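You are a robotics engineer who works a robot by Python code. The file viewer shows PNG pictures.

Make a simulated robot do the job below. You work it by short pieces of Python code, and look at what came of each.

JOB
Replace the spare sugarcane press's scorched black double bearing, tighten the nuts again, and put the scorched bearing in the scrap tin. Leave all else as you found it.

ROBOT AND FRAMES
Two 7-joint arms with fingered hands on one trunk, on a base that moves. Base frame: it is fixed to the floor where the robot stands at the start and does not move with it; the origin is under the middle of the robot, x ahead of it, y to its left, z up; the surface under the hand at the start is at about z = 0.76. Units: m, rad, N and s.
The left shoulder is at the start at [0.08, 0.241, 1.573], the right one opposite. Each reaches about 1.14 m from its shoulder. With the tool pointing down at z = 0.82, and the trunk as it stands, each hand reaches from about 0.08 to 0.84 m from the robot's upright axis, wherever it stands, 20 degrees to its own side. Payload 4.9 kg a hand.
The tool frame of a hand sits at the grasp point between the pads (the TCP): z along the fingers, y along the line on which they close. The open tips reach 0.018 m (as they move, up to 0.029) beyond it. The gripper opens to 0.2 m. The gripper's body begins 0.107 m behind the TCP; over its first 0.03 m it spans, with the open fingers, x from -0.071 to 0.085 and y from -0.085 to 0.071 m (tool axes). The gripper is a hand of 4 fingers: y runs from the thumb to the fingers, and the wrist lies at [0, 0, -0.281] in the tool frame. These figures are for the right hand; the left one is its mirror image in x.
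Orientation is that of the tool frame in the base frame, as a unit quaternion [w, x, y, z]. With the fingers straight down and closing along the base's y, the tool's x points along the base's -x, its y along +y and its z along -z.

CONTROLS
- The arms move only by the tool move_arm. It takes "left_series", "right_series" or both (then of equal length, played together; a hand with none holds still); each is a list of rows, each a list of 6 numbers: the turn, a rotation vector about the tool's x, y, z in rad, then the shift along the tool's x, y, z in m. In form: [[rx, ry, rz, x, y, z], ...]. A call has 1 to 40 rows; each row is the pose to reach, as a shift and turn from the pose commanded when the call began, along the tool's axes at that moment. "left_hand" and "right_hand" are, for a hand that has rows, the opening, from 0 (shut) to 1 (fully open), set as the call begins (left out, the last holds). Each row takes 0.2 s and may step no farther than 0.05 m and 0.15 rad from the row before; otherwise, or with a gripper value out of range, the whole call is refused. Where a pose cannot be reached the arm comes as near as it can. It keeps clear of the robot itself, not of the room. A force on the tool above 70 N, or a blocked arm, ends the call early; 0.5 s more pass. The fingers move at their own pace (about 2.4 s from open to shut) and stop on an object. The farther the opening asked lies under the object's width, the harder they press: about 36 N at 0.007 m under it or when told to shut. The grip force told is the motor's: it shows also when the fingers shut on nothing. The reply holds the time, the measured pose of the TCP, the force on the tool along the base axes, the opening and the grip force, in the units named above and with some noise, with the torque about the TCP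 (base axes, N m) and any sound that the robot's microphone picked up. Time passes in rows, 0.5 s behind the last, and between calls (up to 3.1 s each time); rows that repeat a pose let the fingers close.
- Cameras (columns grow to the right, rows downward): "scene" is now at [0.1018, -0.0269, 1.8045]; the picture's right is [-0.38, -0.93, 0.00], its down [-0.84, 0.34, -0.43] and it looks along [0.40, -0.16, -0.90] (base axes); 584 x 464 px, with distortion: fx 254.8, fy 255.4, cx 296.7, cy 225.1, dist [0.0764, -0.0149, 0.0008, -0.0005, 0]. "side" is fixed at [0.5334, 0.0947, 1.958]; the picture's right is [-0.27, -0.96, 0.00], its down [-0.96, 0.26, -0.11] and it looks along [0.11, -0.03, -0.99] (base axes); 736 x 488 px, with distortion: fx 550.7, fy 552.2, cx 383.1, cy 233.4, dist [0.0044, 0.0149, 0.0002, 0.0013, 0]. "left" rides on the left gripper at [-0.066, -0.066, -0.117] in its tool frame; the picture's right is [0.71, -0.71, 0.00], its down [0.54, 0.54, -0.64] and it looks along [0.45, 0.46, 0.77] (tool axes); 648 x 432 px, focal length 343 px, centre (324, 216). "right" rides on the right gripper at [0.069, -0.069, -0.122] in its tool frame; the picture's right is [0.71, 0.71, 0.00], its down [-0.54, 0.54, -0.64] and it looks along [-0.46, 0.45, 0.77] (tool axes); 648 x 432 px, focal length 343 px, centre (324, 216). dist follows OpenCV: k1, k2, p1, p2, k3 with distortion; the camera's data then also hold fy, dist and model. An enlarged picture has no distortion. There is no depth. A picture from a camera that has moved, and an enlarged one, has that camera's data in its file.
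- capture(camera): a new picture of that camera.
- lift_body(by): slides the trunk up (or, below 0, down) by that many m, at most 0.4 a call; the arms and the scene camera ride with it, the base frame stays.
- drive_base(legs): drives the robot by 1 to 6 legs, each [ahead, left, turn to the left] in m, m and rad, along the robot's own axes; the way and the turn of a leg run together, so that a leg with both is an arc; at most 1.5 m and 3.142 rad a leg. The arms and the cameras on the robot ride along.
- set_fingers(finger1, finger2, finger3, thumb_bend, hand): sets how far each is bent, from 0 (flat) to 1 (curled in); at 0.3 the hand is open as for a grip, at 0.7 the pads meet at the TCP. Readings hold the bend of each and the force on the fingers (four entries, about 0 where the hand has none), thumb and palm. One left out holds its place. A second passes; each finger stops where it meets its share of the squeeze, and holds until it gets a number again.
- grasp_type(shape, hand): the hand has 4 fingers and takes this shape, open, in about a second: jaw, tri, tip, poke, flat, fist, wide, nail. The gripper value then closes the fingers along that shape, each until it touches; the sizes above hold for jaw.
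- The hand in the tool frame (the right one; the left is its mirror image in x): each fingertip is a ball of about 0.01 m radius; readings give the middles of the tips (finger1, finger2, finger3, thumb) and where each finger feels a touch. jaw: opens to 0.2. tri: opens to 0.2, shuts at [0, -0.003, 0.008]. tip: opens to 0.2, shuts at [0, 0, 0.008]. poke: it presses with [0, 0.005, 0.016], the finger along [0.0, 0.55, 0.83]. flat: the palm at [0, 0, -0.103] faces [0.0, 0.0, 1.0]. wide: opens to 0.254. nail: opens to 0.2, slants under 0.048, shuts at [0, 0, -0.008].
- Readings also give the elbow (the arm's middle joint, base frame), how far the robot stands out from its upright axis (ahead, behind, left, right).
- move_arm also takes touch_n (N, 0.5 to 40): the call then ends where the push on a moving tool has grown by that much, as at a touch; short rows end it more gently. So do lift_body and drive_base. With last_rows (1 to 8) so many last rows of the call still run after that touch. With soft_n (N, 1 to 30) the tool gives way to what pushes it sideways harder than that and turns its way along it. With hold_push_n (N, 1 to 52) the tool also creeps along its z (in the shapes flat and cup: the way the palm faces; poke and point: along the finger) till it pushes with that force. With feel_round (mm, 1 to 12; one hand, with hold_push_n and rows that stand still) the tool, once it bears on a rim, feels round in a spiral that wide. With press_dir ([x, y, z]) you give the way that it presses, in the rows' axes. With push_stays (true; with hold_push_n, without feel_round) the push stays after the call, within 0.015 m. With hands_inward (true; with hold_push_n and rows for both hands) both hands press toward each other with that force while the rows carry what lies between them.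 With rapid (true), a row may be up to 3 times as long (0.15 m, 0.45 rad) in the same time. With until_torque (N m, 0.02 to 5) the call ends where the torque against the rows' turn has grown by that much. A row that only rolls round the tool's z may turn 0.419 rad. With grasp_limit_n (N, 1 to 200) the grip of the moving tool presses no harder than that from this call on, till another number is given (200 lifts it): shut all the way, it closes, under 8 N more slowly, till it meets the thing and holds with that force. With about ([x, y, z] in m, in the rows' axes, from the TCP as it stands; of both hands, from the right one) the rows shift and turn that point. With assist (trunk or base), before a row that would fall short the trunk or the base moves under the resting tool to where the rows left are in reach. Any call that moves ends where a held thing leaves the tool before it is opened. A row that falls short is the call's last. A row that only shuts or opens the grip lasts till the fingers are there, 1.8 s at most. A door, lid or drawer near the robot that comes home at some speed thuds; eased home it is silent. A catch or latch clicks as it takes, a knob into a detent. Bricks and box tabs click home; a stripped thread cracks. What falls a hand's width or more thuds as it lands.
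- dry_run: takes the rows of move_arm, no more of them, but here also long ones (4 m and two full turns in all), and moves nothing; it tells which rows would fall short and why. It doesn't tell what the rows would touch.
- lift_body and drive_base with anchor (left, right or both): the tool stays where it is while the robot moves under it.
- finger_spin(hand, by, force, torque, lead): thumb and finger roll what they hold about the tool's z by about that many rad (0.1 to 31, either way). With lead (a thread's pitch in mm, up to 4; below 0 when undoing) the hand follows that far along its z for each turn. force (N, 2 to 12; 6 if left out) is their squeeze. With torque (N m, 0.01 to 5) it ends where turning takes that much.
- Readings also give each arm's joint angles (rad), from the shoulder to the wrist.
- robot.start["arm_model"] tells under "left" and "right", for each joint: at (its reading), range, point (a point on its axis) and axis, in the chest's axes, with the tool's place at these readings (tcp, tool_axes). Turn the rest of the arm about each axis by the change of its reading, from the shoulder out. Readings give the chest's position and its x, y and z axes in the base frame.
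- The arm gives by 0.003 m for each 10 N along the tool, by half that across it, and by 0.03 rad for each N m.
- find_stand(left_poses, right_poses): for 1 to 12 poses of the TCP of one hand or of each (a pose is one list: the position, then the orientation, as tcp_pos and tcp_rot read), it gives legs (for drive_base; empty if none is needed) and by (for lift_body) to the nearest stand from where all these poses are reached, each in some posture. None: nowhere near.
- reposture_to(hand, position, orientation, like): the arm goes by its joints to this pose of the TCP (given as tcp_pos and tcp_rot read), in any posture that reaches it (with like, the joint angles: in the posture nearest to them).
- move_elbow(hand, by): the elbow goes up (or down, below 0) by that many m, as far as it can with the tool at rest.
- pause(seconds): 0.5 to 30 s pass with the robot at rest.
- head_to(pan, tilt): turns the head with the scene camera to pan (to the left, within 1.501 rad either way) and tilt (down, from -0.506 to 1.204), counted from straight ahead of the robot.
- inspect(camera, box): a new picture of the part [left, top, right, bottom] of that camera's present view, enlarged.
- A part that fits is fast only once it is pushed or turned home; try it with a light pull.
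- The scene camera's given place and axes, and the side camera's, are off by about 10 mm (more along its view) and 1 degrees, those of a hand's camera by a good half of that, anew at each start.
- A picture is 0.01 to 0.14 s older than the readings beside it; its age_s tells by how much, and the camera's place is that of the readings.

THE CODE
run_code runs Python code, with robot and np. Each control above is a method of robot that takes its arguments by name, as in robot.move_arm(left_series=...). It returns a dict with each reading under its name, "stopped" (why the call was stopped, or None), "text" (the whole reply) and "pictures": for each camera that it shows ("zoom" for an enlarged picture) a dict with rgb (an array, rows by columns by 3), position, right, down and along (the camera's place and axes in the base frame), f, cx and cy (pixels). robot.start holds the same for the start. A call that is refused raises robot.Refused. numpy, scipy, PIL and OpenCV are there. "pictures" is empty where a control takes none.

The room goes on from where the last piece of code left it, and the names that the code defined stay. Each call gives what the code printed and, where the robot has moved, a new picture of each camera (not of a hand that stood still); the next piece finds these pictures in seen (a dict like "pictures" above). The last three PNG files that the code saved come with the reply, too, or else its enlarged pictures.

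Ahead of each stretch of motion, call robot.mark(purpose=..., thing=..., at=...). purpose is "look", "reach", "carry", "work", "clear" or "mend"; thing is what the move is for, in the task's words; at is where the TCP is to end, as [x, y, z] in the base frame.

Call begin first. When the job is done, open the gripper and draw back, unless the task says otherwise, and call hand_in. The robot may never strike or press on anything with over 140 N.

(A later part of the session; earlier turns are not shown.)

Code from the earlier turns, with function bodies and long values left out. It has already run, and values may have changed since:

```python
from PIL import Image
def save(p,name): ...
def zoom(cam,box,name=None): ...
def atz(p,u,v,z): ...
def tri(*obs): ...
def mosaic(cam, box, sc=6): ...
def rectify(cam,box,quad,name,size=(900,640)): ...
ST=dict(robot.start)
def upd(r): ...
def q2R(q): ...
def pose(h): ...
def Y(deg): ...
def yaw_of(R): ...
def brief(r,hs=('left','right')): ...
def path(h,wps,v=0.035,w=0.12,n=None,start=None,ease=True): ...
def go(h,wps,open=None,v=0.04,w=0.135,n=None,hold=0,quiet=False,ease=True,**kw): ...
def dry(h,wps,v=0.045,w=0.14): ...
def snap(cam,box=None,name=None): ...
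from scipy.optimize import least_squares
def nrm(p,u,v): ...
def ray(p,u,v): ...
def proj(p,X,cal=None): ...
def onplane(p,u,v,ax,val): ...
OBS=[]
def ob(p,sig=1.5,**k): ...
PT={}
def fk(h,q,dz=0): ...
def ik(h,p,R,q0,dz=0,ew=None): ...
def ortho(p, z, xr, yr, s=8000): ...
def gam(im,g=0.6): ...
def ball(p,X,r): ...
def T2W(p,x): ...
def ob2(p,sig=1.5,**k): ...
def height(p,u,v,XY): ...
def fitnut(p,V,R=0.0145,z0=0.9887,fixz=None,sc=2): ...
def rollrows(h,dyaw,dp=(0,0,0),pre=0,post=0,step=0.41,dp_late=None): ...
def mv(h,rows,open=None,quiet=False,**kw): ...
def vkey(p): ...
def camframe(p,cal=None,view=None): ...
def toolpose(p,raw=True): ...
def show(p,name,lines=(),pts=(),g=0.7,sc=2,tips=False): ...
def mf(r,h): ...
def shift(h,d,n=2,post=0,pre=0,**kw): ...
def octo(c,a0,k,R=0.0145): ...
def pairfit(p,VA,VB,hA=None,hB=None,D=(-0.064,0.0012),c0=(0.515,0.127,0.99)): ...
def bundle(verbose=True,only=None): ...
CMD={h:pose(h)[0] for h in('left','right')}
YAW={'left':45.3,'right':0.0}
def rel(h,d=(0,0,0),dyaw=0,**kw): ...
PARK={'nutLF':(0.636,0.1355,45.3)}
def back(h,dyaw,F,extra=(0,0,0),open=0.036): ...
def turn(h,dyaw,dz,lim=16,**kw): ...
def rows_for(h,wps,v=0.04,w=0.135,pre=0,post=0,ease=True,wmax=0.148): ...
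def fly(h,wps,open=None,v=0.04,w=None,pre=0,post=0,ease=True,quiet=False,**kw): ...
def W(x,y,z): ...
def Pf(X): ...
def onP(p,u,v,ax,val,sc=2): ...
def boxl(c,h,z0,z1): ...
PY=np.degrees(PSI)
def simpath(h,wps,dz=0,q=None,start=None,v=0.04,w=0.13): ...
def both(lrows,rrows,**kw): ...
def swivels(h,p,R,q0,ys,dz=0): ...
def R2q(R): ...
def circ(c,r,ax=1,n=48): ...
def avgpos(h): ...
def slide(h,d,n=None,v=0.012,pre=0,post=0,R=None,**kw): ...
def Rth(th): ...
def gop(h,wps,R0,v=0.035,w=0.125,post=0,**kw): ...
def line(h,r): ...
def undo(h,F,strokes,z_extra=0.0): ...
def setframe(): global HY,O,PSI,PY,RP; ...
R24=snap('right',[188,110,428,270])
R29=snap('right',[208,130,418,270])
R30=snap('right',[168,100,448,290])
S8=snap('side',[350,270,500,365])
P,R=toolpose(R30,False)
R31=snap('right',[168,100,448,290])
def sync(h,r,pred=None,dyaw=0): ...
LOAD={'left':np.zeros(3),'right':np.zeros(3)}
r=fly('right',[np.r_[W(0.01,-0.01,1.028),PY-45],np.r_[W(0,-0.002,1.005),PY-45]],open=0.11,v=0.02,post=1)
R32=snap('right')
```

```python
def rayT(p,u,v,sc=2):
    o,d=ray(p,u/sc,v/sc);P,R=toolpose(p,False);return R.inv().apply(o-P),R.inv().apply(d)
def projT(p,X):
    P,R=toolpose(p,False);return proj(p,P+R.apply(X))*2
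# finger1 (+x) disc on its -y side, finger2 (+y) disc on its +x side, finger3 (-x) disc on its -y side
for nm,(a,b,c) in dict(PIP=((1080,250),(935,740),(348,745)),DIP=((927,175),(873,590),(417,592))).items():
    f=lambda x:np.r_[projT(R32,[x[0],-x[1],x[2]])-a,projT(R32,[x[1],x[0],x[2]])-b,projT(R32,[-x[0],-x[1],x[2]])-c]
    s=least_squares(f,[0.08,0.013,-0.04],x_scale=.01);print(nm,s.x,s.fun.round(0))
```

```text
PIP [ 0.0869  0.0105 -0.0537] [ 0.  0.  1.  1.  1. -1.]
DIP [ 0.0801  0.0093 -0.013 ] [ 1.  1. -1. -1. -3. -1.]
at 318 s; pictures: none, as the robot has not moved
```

```python
r=fly('right',[np.r_[W(0,-0.001,0.975)]],open=0.104,v=0.02);assert r['stopped'] is None
r=fly('right',[np.r_[W(0,-0.001,0.9275)]],v=0.008,touch_n=5);assert r['stopped'] is None
R33=snap('right'); show(R33,'a.png',tips=True,sc=1)
r=rel('right',(0,0,0),open=0.0,post=3,grasp_limit_n=30);print(ST['right_fingertips'])
R34=snap('right'); show(R34,'b.png',tips=True)
S9=snap('side',[340,265,500,370]); show(S9,'c.png')
```

```text
t 319.3 right [0.483  0.0445 0.977 ] yaw -45.8 F [-0.4  0.  -1.6] T [0.01, 0.01, 0.01] w 0.103 ff [0.0, 0.0, 0.0, 0.0, 0.0, 0.1] | cmd [0.4835 0.0455 0.9757] el y -0.20 
t 321.7 right [0.4845 0.0444 0.9275] yaw -45.8 F [ 0.7  0.3 -0.3] T [-0.01, 0.0, 0.0] w 0.1031 ff [0.0, 0.0, 0.0, 0.0, 0.0, 0.1] | cmd [0.484  0.0457 0.9275] el y -0.20 
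t 323.6 right [0.4842 0.0437 0.9249] yaw -46.0 F [-1.  -0.2  0.2] T [-0.1, 0.03, -0.23] w 0.0744 ff [21.6, 21.9, 22.9, 0.0, 25.1, 0.0] | cmd [0.484  0.0453 0.9266] el y -0.20 
[[0.0389, -0.0074, 0.005], [-0.0064, 0.0403, 0.0047], [-0.0401, 0.0077, 0.0048], [-0.0003, -0.0453, 0.0066]]
at 324 s; pictures: scene, right, side, a.png, b.png, c.png
```

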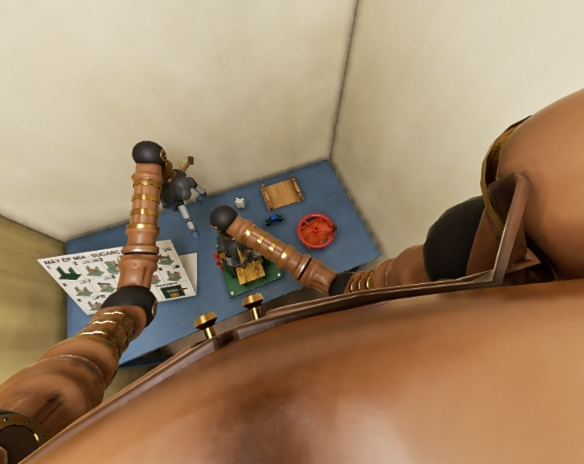

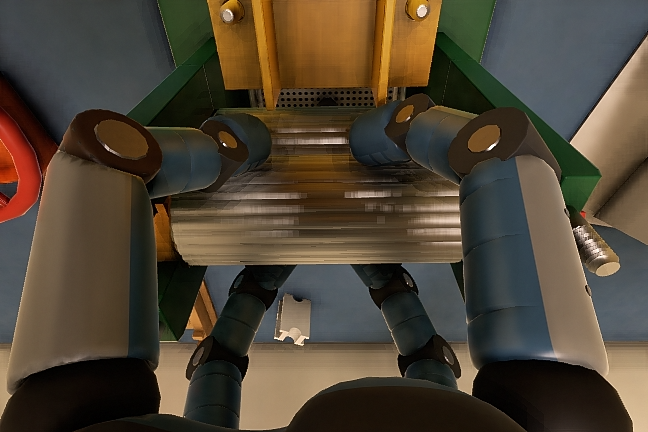

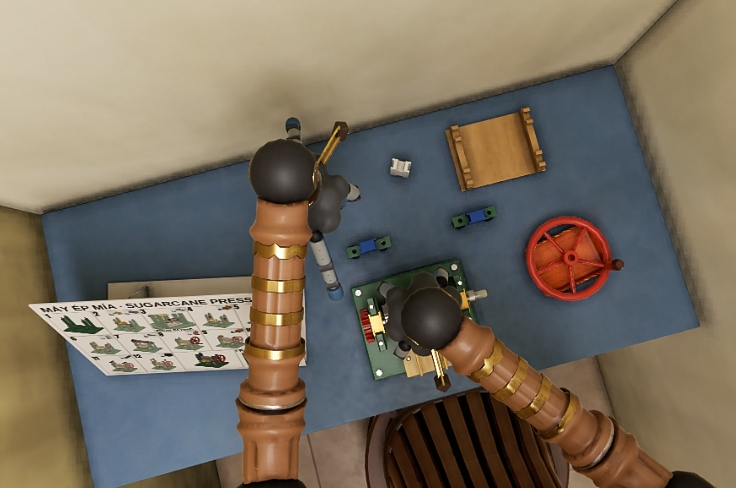

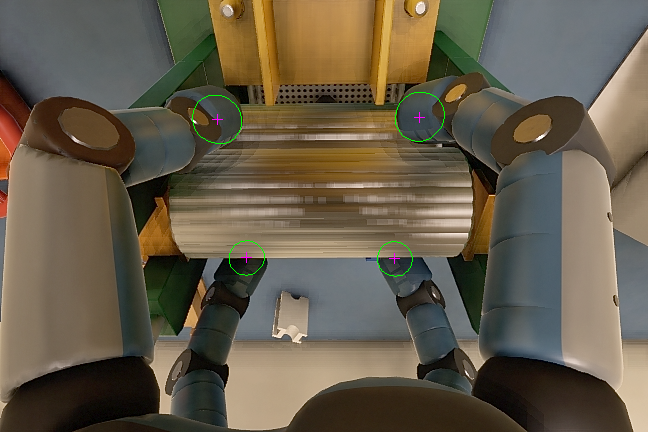

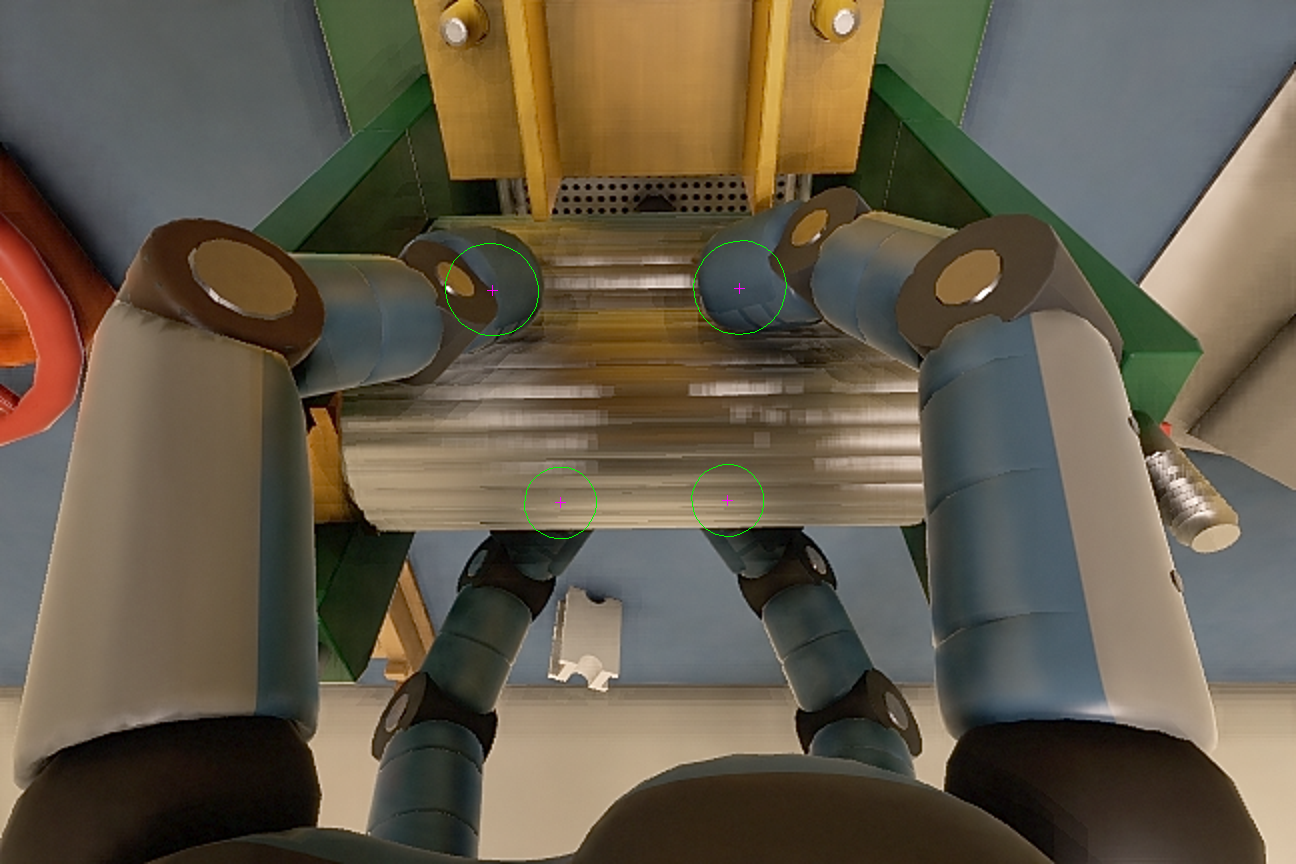

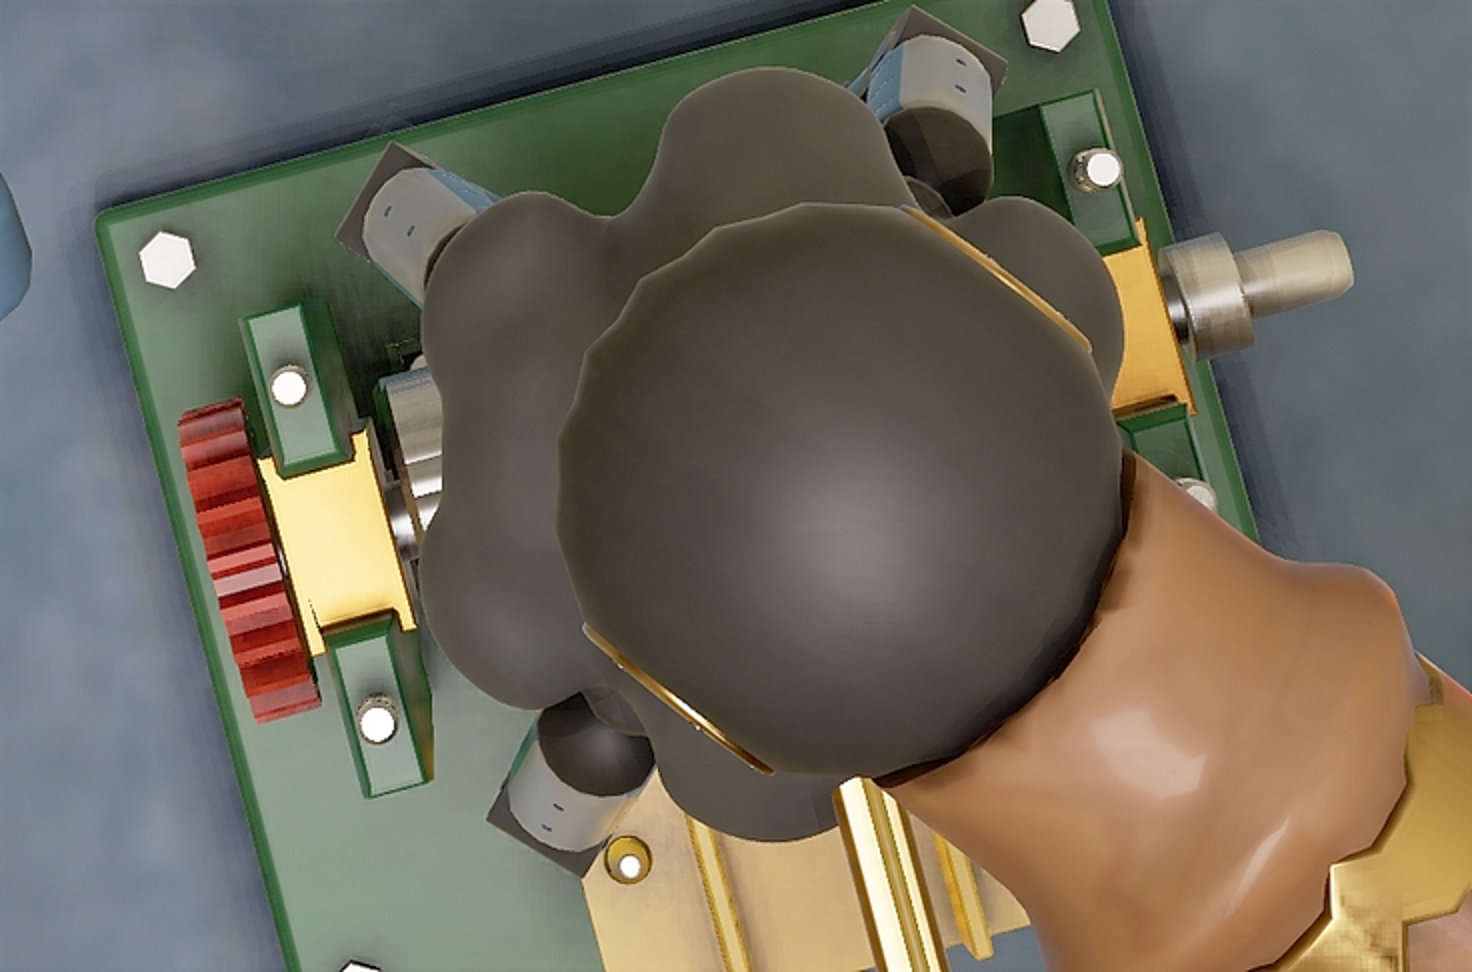

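```python
S10=snap('side',[340,265,500,370]);show(S10,'a.png',sc=1)
R20=snap('right');show(R20,'b.png',sc=2,tips=True)
C0=snap('scene');show(C0,'c.png',sc=2)
print({k:v for k,v in ST.items() if k.startswith('right')})
```

```text
{'right_tcp_pos': [0.4842, 0.0437, 0.9249], 'right_tcp_rot': [0.001, 0.393, 0.919, -0.004], 'right_force': [-2.4, -0.8, 0.2], 'right_ft_torque': [-0.1, 0.03, -0.23], 'right_width': 0.0744, 'right_grasp_force': 30.0, 'right_shape': 'jaw', 'right_bend': [0.59, 0.59, 0.59, 0.55], 'right_finger forces': [21.6, 21.9, 22.9, 0.0, 25.1, 0.0], 'right_fingertips': [[0.0389, -0.0074, 0.005], [-0.0064, 0.0403, 0.0047], [-0.0401, 0.0077, 0.0048], [-0.0003, -0.0453, 0.0066]], 'right_joint angles': [-0.387, 0.08, -0.255, 1.627, 0.012, -1.705, -0.12], 'right_elbow': [0.1465, -0.2001, 1.1944], 'right_mean force': [-0.99, -0.25, 0.17], "right joints allow a turn about the tool's z of": [3.142, -2.793], 'right_touch': [[0.0349, -0.0032, 0.0038], [-0.0015, 0.0346, 0.0046], [-0.0362, 0.003, 0.0051], [-0.0039, -0.0406, 0.0043]]}
at 324 s; pictures: a.png, b.png, c.png
```

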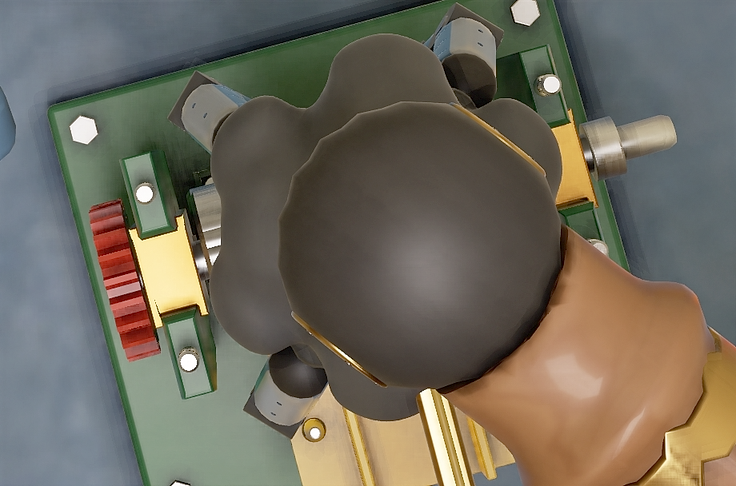

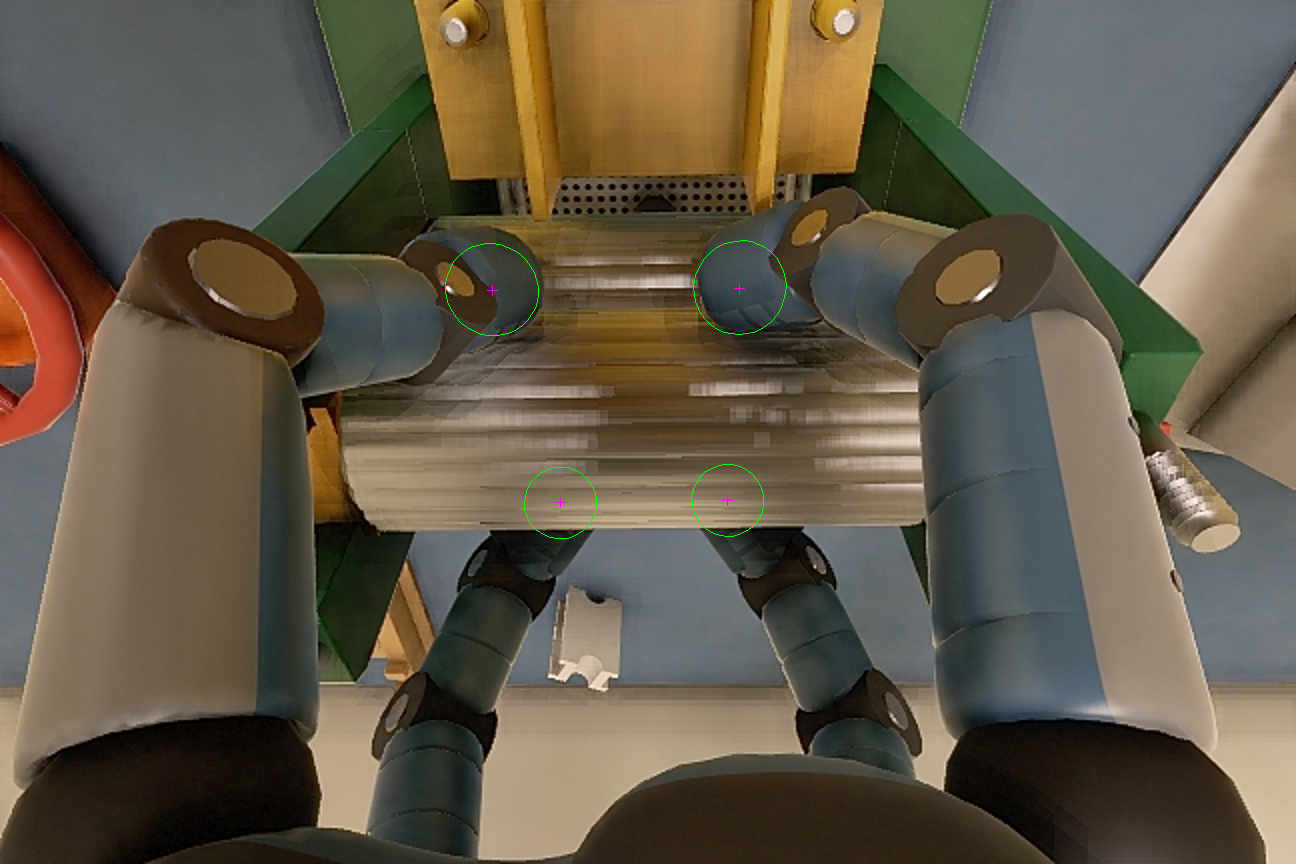

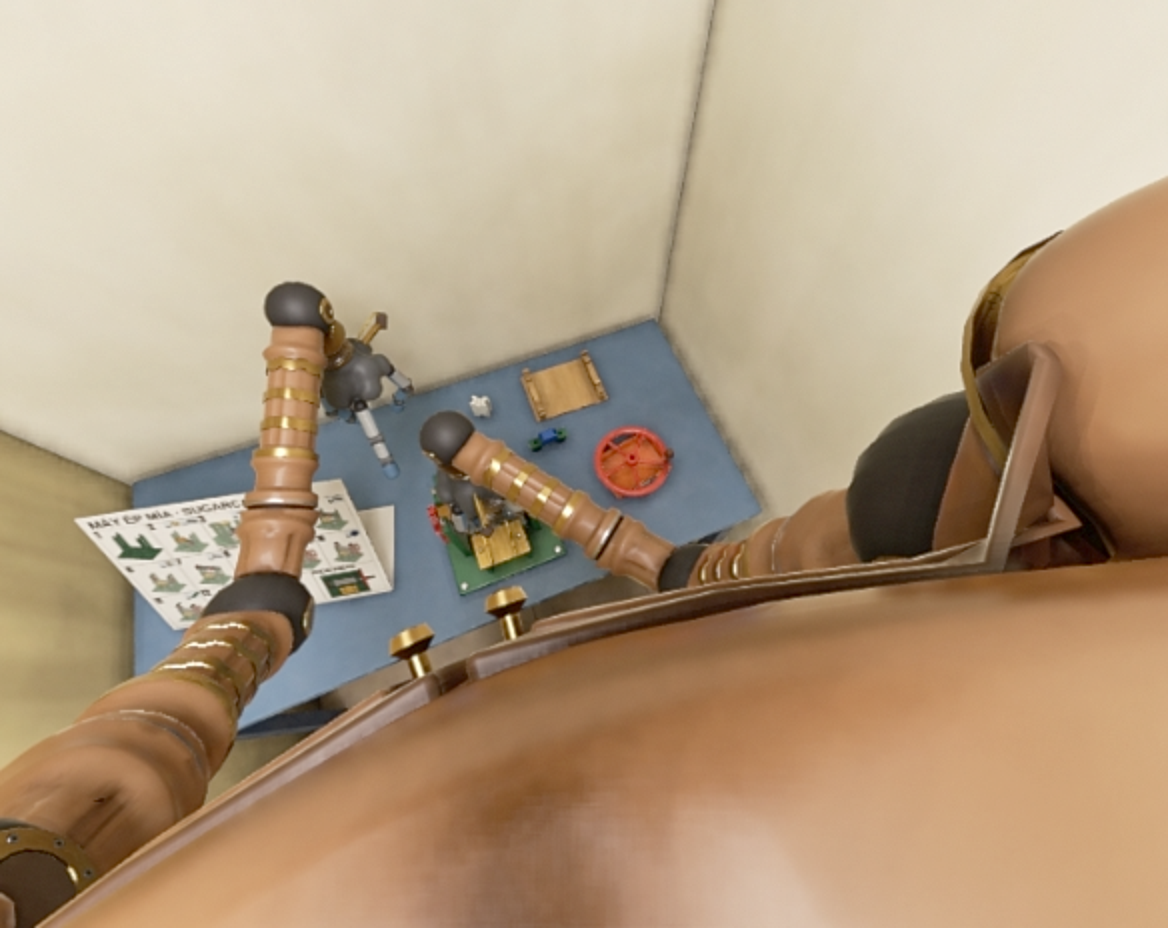

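```python
robot.mark(purpose='carry',thing='upper roller with its top bearings',at=[0.484,-0.20,1.03])
ROLL_GRIP=dict(cmd=CMD['right'].copy(),yaw=YAW['right'],pic=R20,side=S10)
c=CMD['right'].copy()
rows,X=rows_for('right',[c+[0,0.0015,0.004],c+[0,0.002,0.011]],v=0.003,post=2)
r=mv('right',rows,quiet=True);line('right',r)
CMD['right']=X[:3].copy()
print(r['right_mean force'],r['right_ft_torque'],r['right_fingertips'],r['right_finger forces'],avgpos('right'),CMD['right'])
S11=snap('side',[340,265,500,370]);show(S11,'a.png',sc=1)
R21=snap('right');show(R21,'b.png',sc=2,tips=True)
```

```text
t 325.3 right [0.4835 0.0471 0.9392] yaw -46.0 F [ -2.9  -0.  -14.8] T [-0.07, -0.01, -0.13] w 0.0751 ff [31.8, 29.7, 32.2, 0.1, 32.9, 0.0] | cmd [0.484  0.0453 0.9266] el y -0.20 
[-2.9, -0.01, -14.8] [-0.07, -0.01, -0.13] [[0.0397, -0.0058, 0.005], [-0.0066, 0.0399, 0.0055], [-0.0399, 0.0071, 0.0062], [-0.0003, -0.0453, 0.0066]] [31.8, 29.7, 32.2, 0.1, 32.9, 0.0] [0.4842 0.0472 0.9395] [0.484  0.0473 0.9376]
at 325 s; pictures: scene, right, side, a.png, b.png
```

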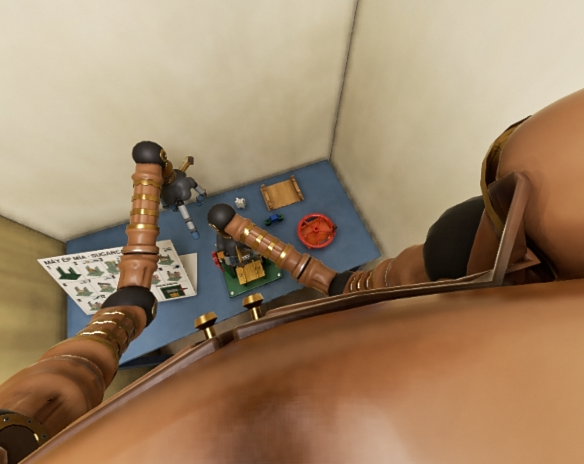

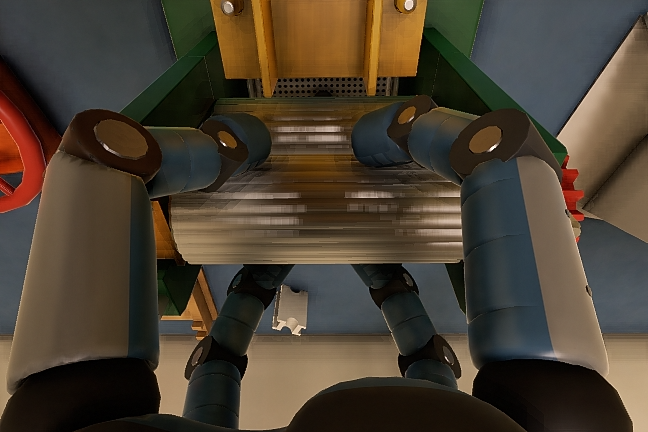

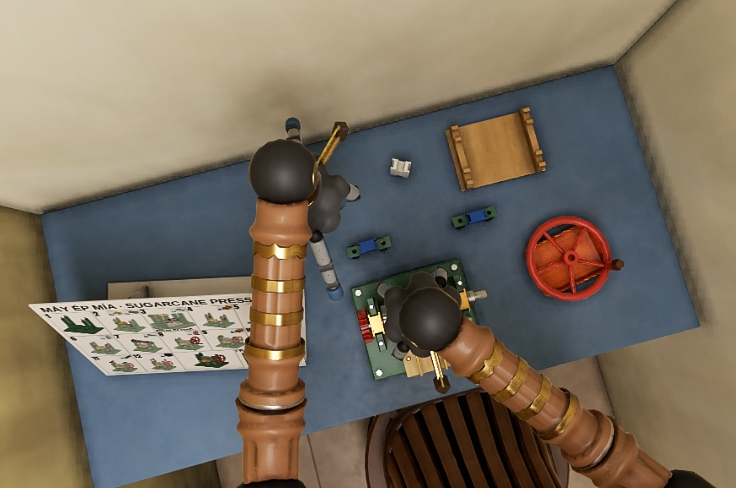

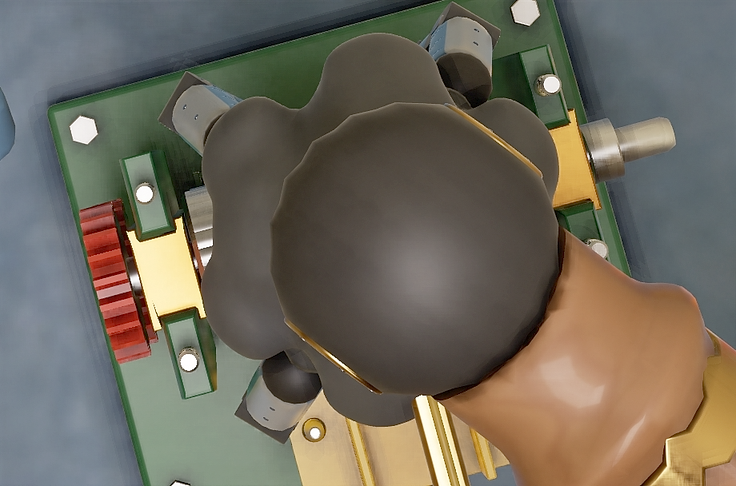

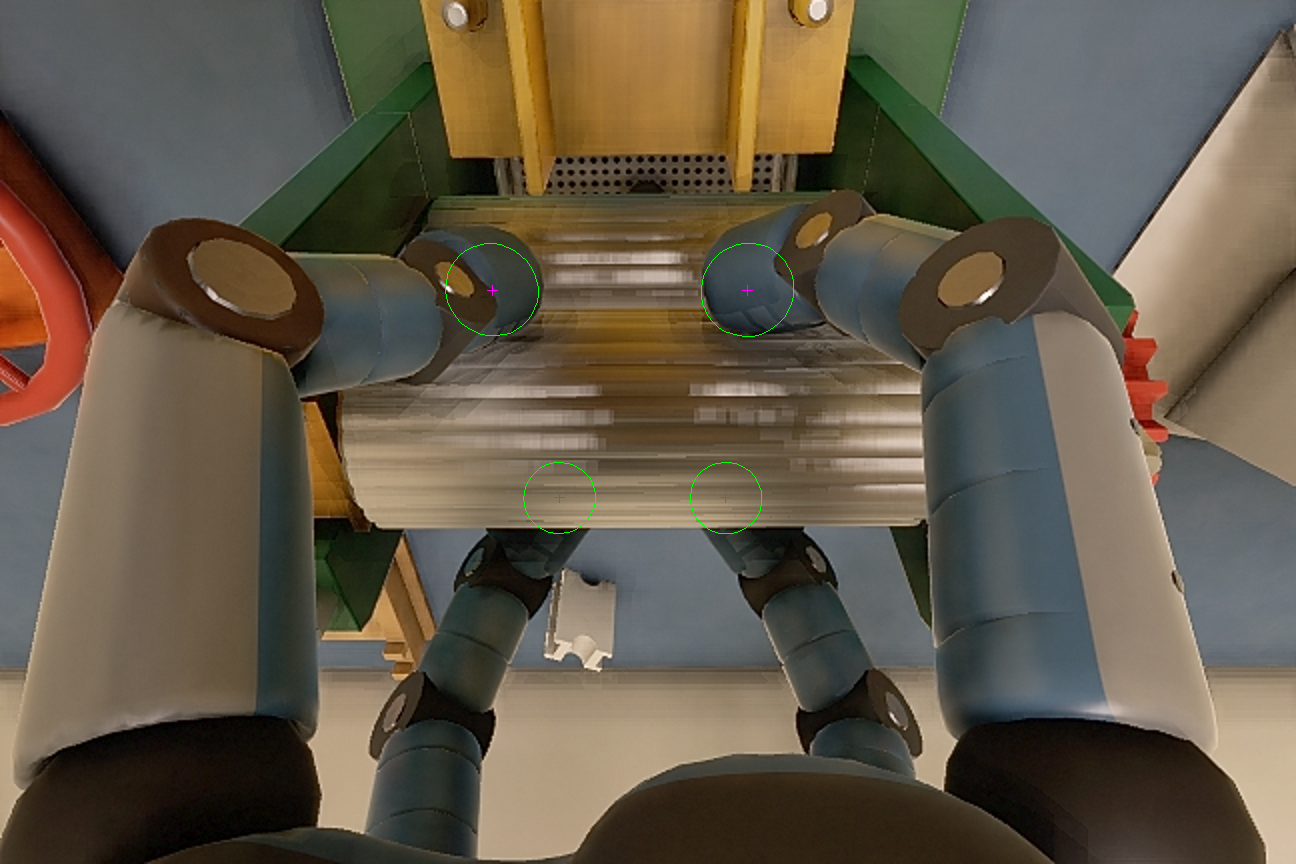

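```python
LOAD['right']=np.array([0,0,-14.5])
c=CMD['right'].copy();y=YAW['right']
rows,X=rows_for('right',[np.r_[c+[-0.0005,0,0.008],y-0.22],np.r_[c+[-0.0005,0,0.020],y-0.22]],v=0.004,post=2)
r=mv('right',rows,quiet=True);CMD['right']=X[:3].copy();YAW['right']=X[3];line('right',r)
print(r['right_mean force'],r['right_ft_torque'],r['right_fingertips'],avgpos('right'),CMD['right'])
S12=snap('side',[340,265,500,370]);show(S12,'a.png',sc=1)
R22=snap('right');show(R22,'b.png',sc=2,tips=True)
```

```text
t 327.4 right [0.4829 0.0473 0.9576] yaw -46.2 F [ -2.4   0.4 -15.5] T [-0.03, 0.02, -0.22] w 0.0746 ff [32.4, 32.3, 31.4, 0.0, 33.8, 0.1] | cmd [0.4835 0.0473 0.9576] el y -0.20 
[-2.39, 0.35, -15.5] [-0.03, 0.02, -0.22] [[0.0397, -0.0058, 0.005], [-0.0058, 0.0396, 0.0057], [-0.0399, 0.0071, 0.0062], [-0.0003, -0.0453, 0.0066]] [0.4829 0.0476 0.9582] [0.4835 0.0473 0.9576]
at 327 s; pictures: scene, right, side, a.png, b.png
```

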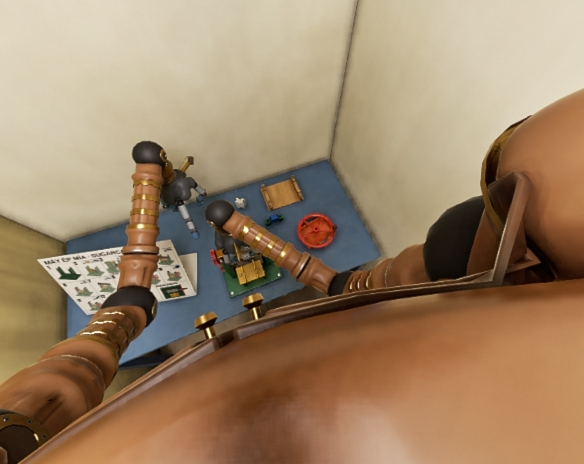

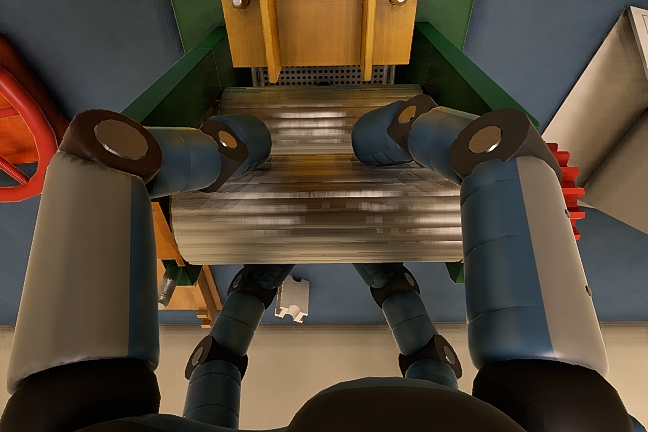

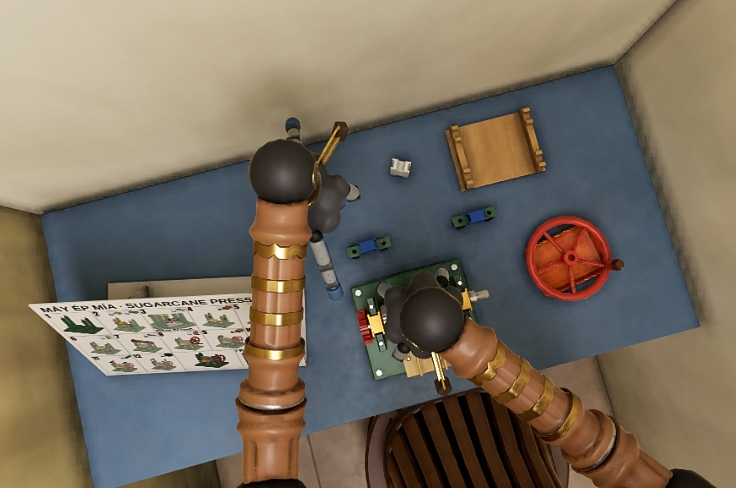

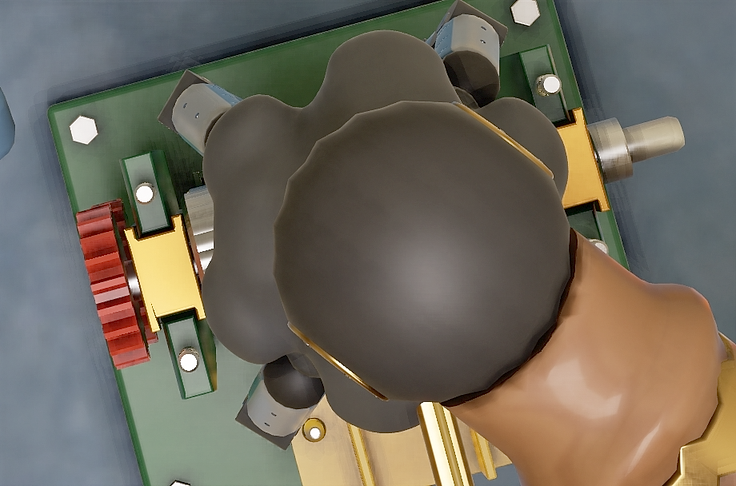

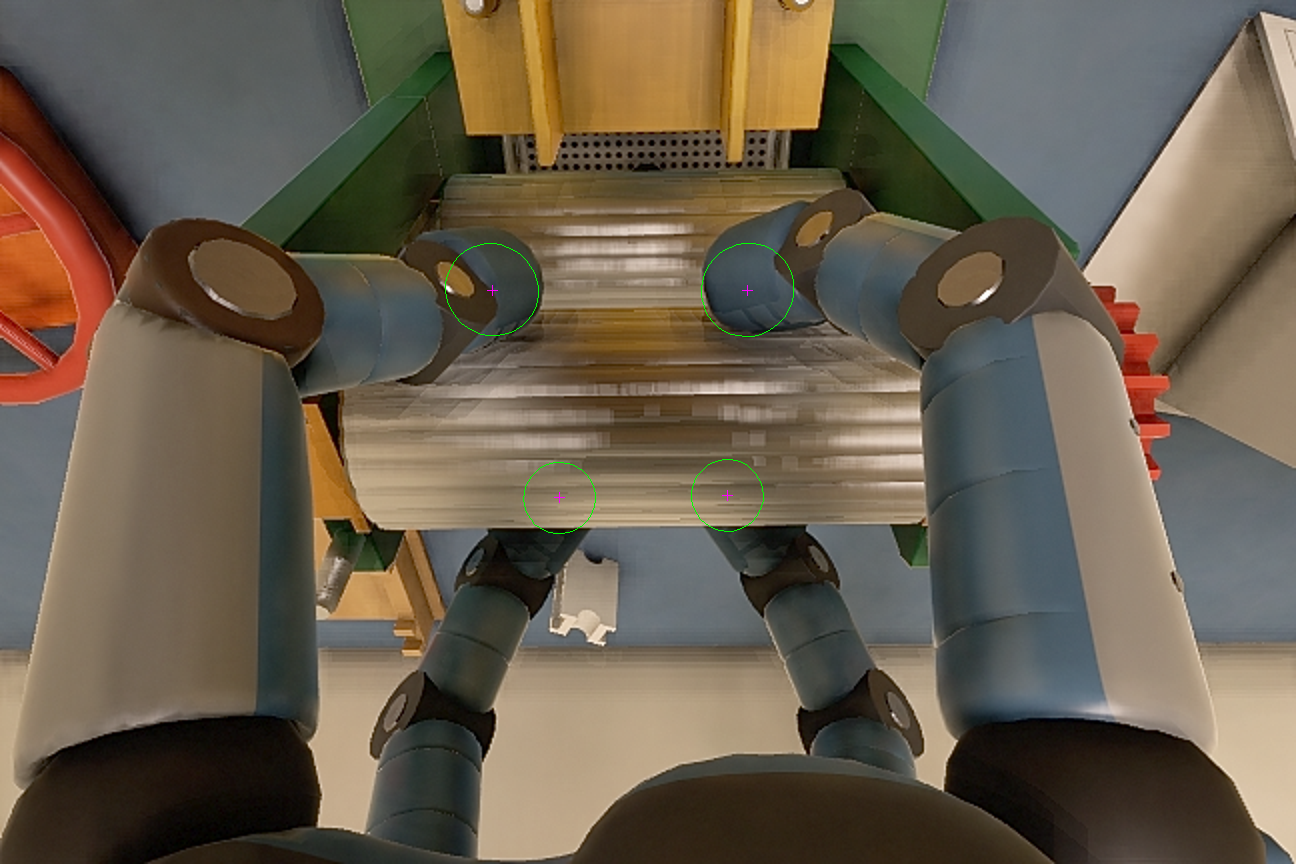

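```python
c=CMD['right'].copy();y=YAW['right']
rows,X=rows_for('right',[np.r_[c+[-0.0005,0,0.003],y-0.4],np.r_[c+[-0.0005,0,0.006],y-0.4]],v=0.003,post=3)
r=mv('right',rows,quiet=True);CMD['right']=X[:3].copy();YAW['right']=X[3];line('right',r)
print(r['right_mean force'],r['right_ft_torque'],r['right_fingertips'],avgpos('right'),CMD['right'])
S13=snap('side',[340,265,500,370]);show(S13,'a.png',sc=1)
R23=snap('right');show(R23,'b.png',sc=2,tips=True)
```

```text
t 329.1 right [0.4834 0.0465 0.9656] yaw -46.6 F [ -1.   -0.4 -15.3] T [-0.09, -0.01, -0.09] w 0.0745 ff [32.5, 32.2, 32.4, 0.0, 32.8, 0.0] | cmd [0.483  0.0473 0.9636] el y -0.20 
[-1.02, -0.36, -15.29] [-0.09, -0.01, -0.09] [[0.0401, -0.0077, 0.0059], [-0.005, 0.0404, 0.0059], [-0.0399, 0.0071, 0.0062], [-0.0003, -0.0453, 0.0066]] [0.4837 0.0473 0.965 ] [0.483  0.0473 0.9636]
at 329 s; pictures: scene, right, side, a.png, b.png
```

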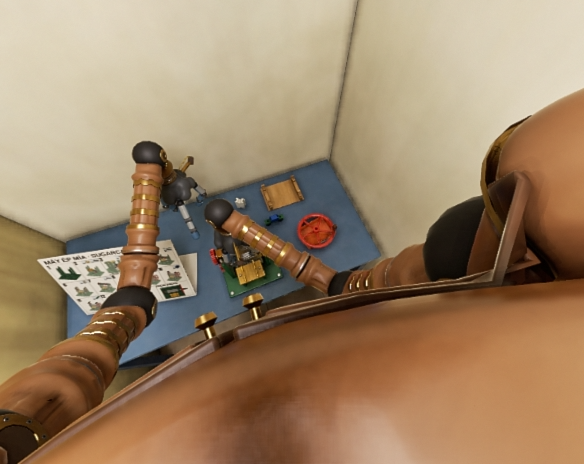

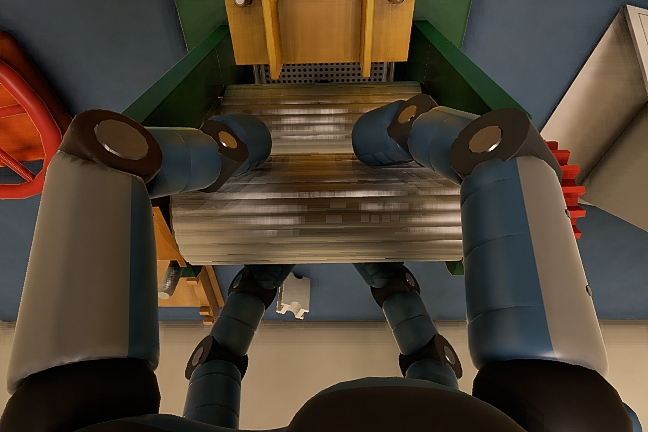

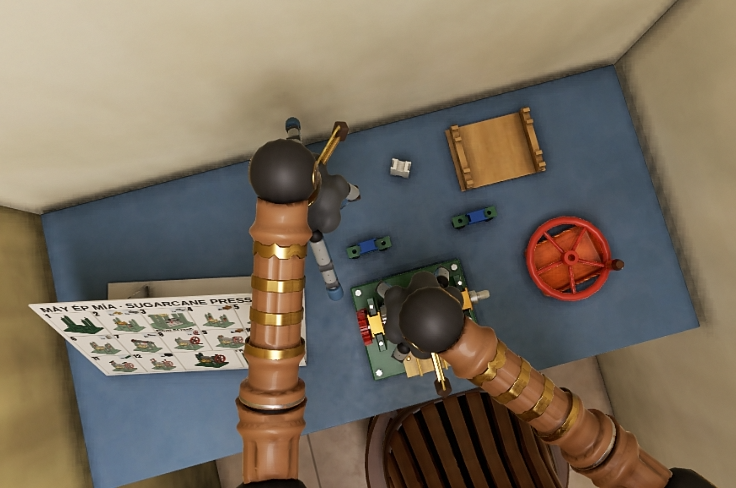

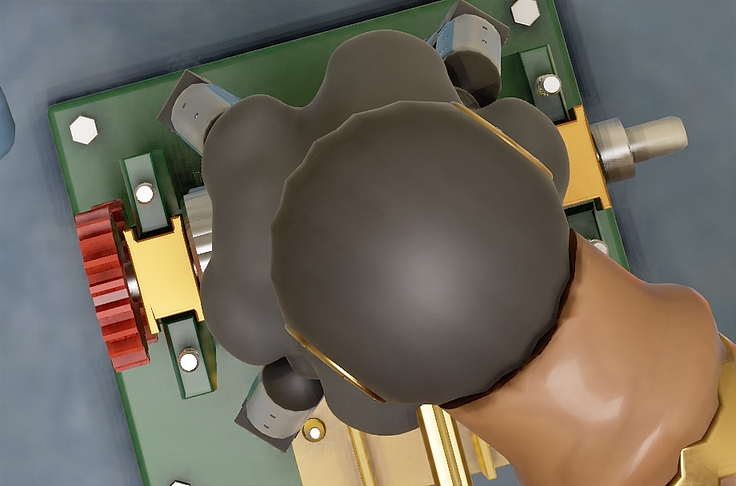

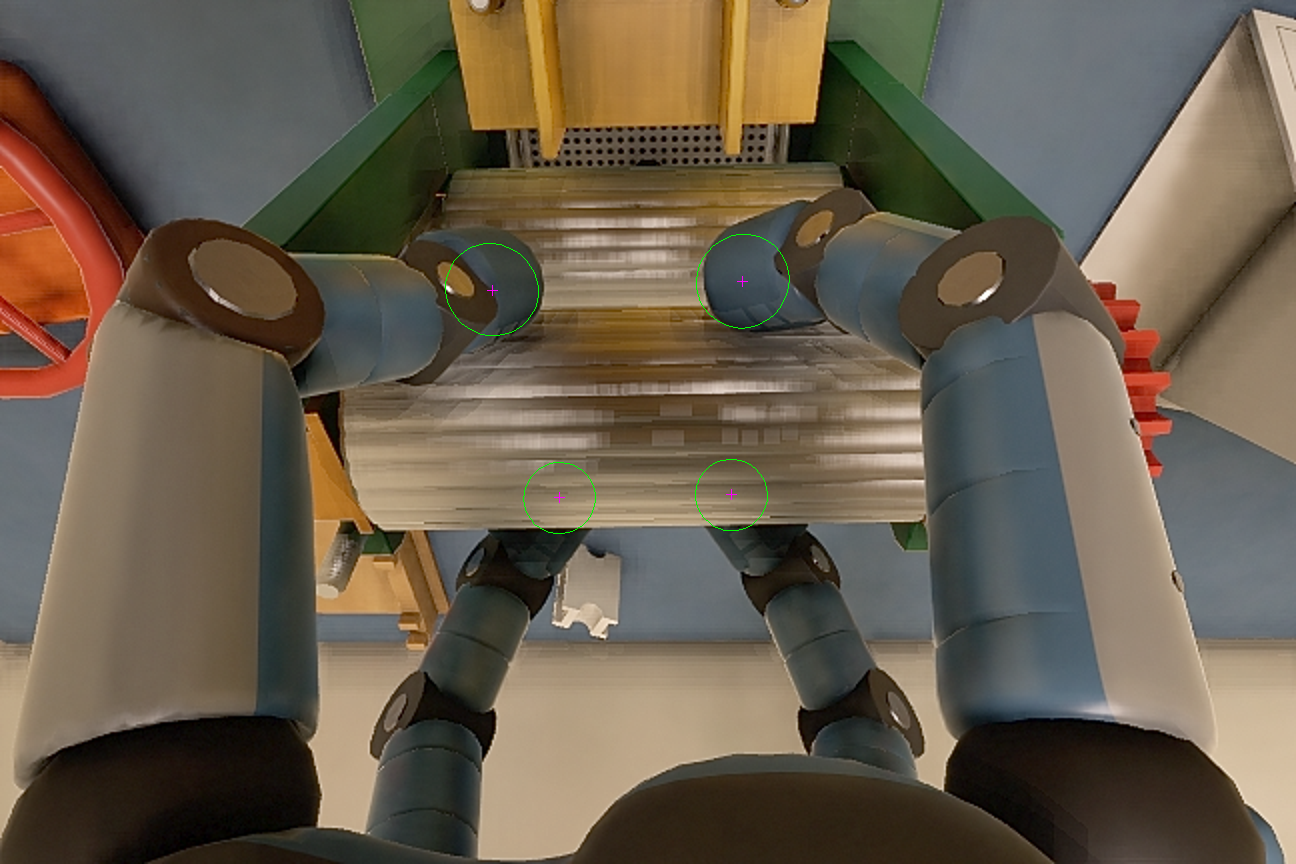

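```python
BL=[345,295,405,355];BR=[440,270,500,330]
def bear(name='a.png'):
    a=snap('side',BL);b=snap('side',BR)
    im=Image.fromarray(np.hstack([gam(np.asarray(a['rgb']),0.8),gam(np.asarray(b['rgb']),0.8)]));im=im.resize((int(im.width*1.4),int(im.height*1.4)),Image.BICUBIC);im.save(name);return a,b
B0=bear('a.png');print(B0[0]['rgb'].shape)
z=snap('right',[120,170,230,300]);show(z,'b.png',sc=2,g=0.6)
```

```text
(486, 736, 3)
at 329 s; pictures: b.png
```

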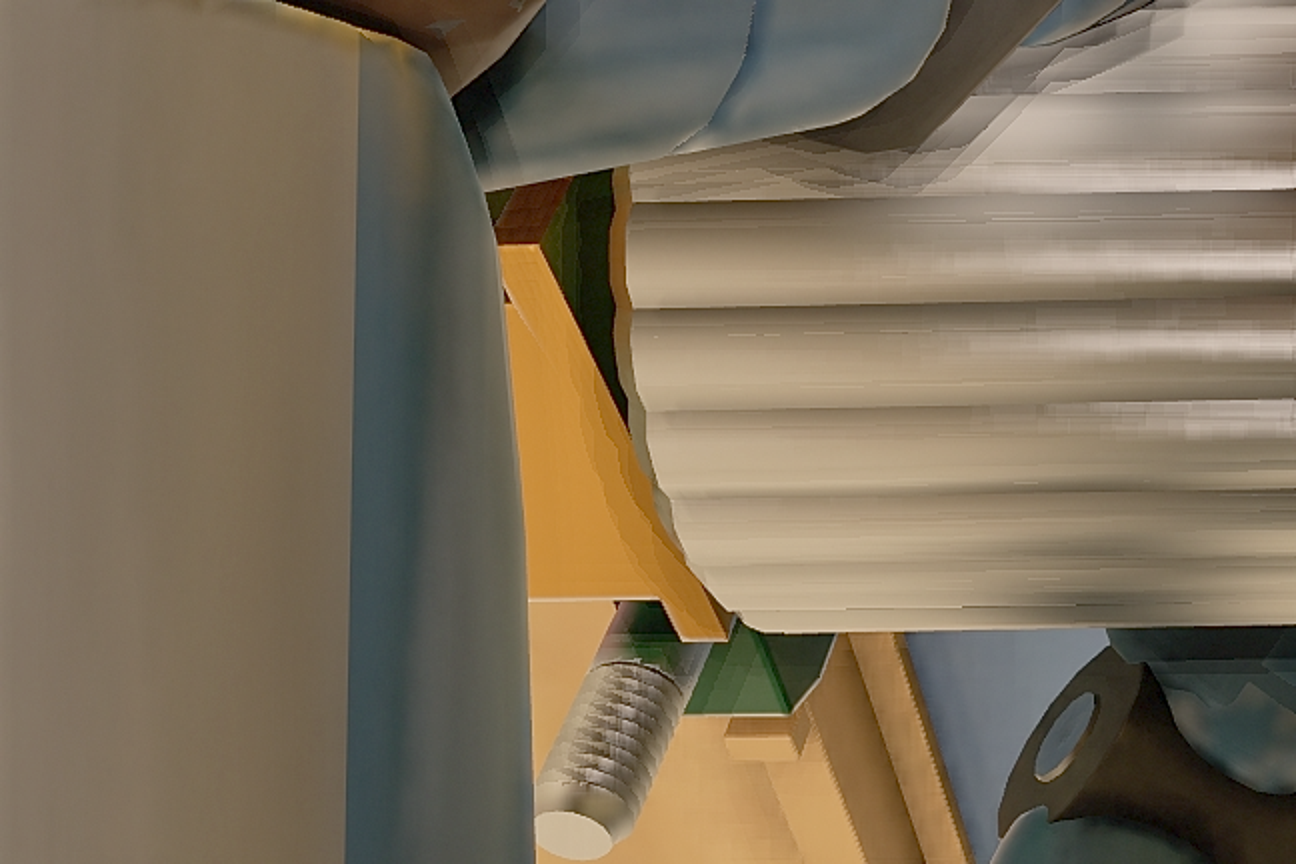

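View a.png

```text
The path a.png is not an absolute path, it should start with `/`. Maybe you meant /a.png?
```

```python
import os;print(os.getcwd())
ZR0=z
show(B0[0],'a1.png',sc=2,g=0.8);show(B0[1],'a2.png',sc=2,g=0.8)
# top near corner (540,244), top far corner (727,641) in the sc=2 picture, inner face y=-HY+0.0108
for uv in [(540,244),(727,641)]:
    print(onP(z,*uv,1,-HY+0.0108))
```

```text
/workdir/runs/start0
[-0.0142 -0.0678  0.979 ]
[ 0.0268 -0.0678  0.9766]
at 329 s; pictures: a1.png, a2.png
```

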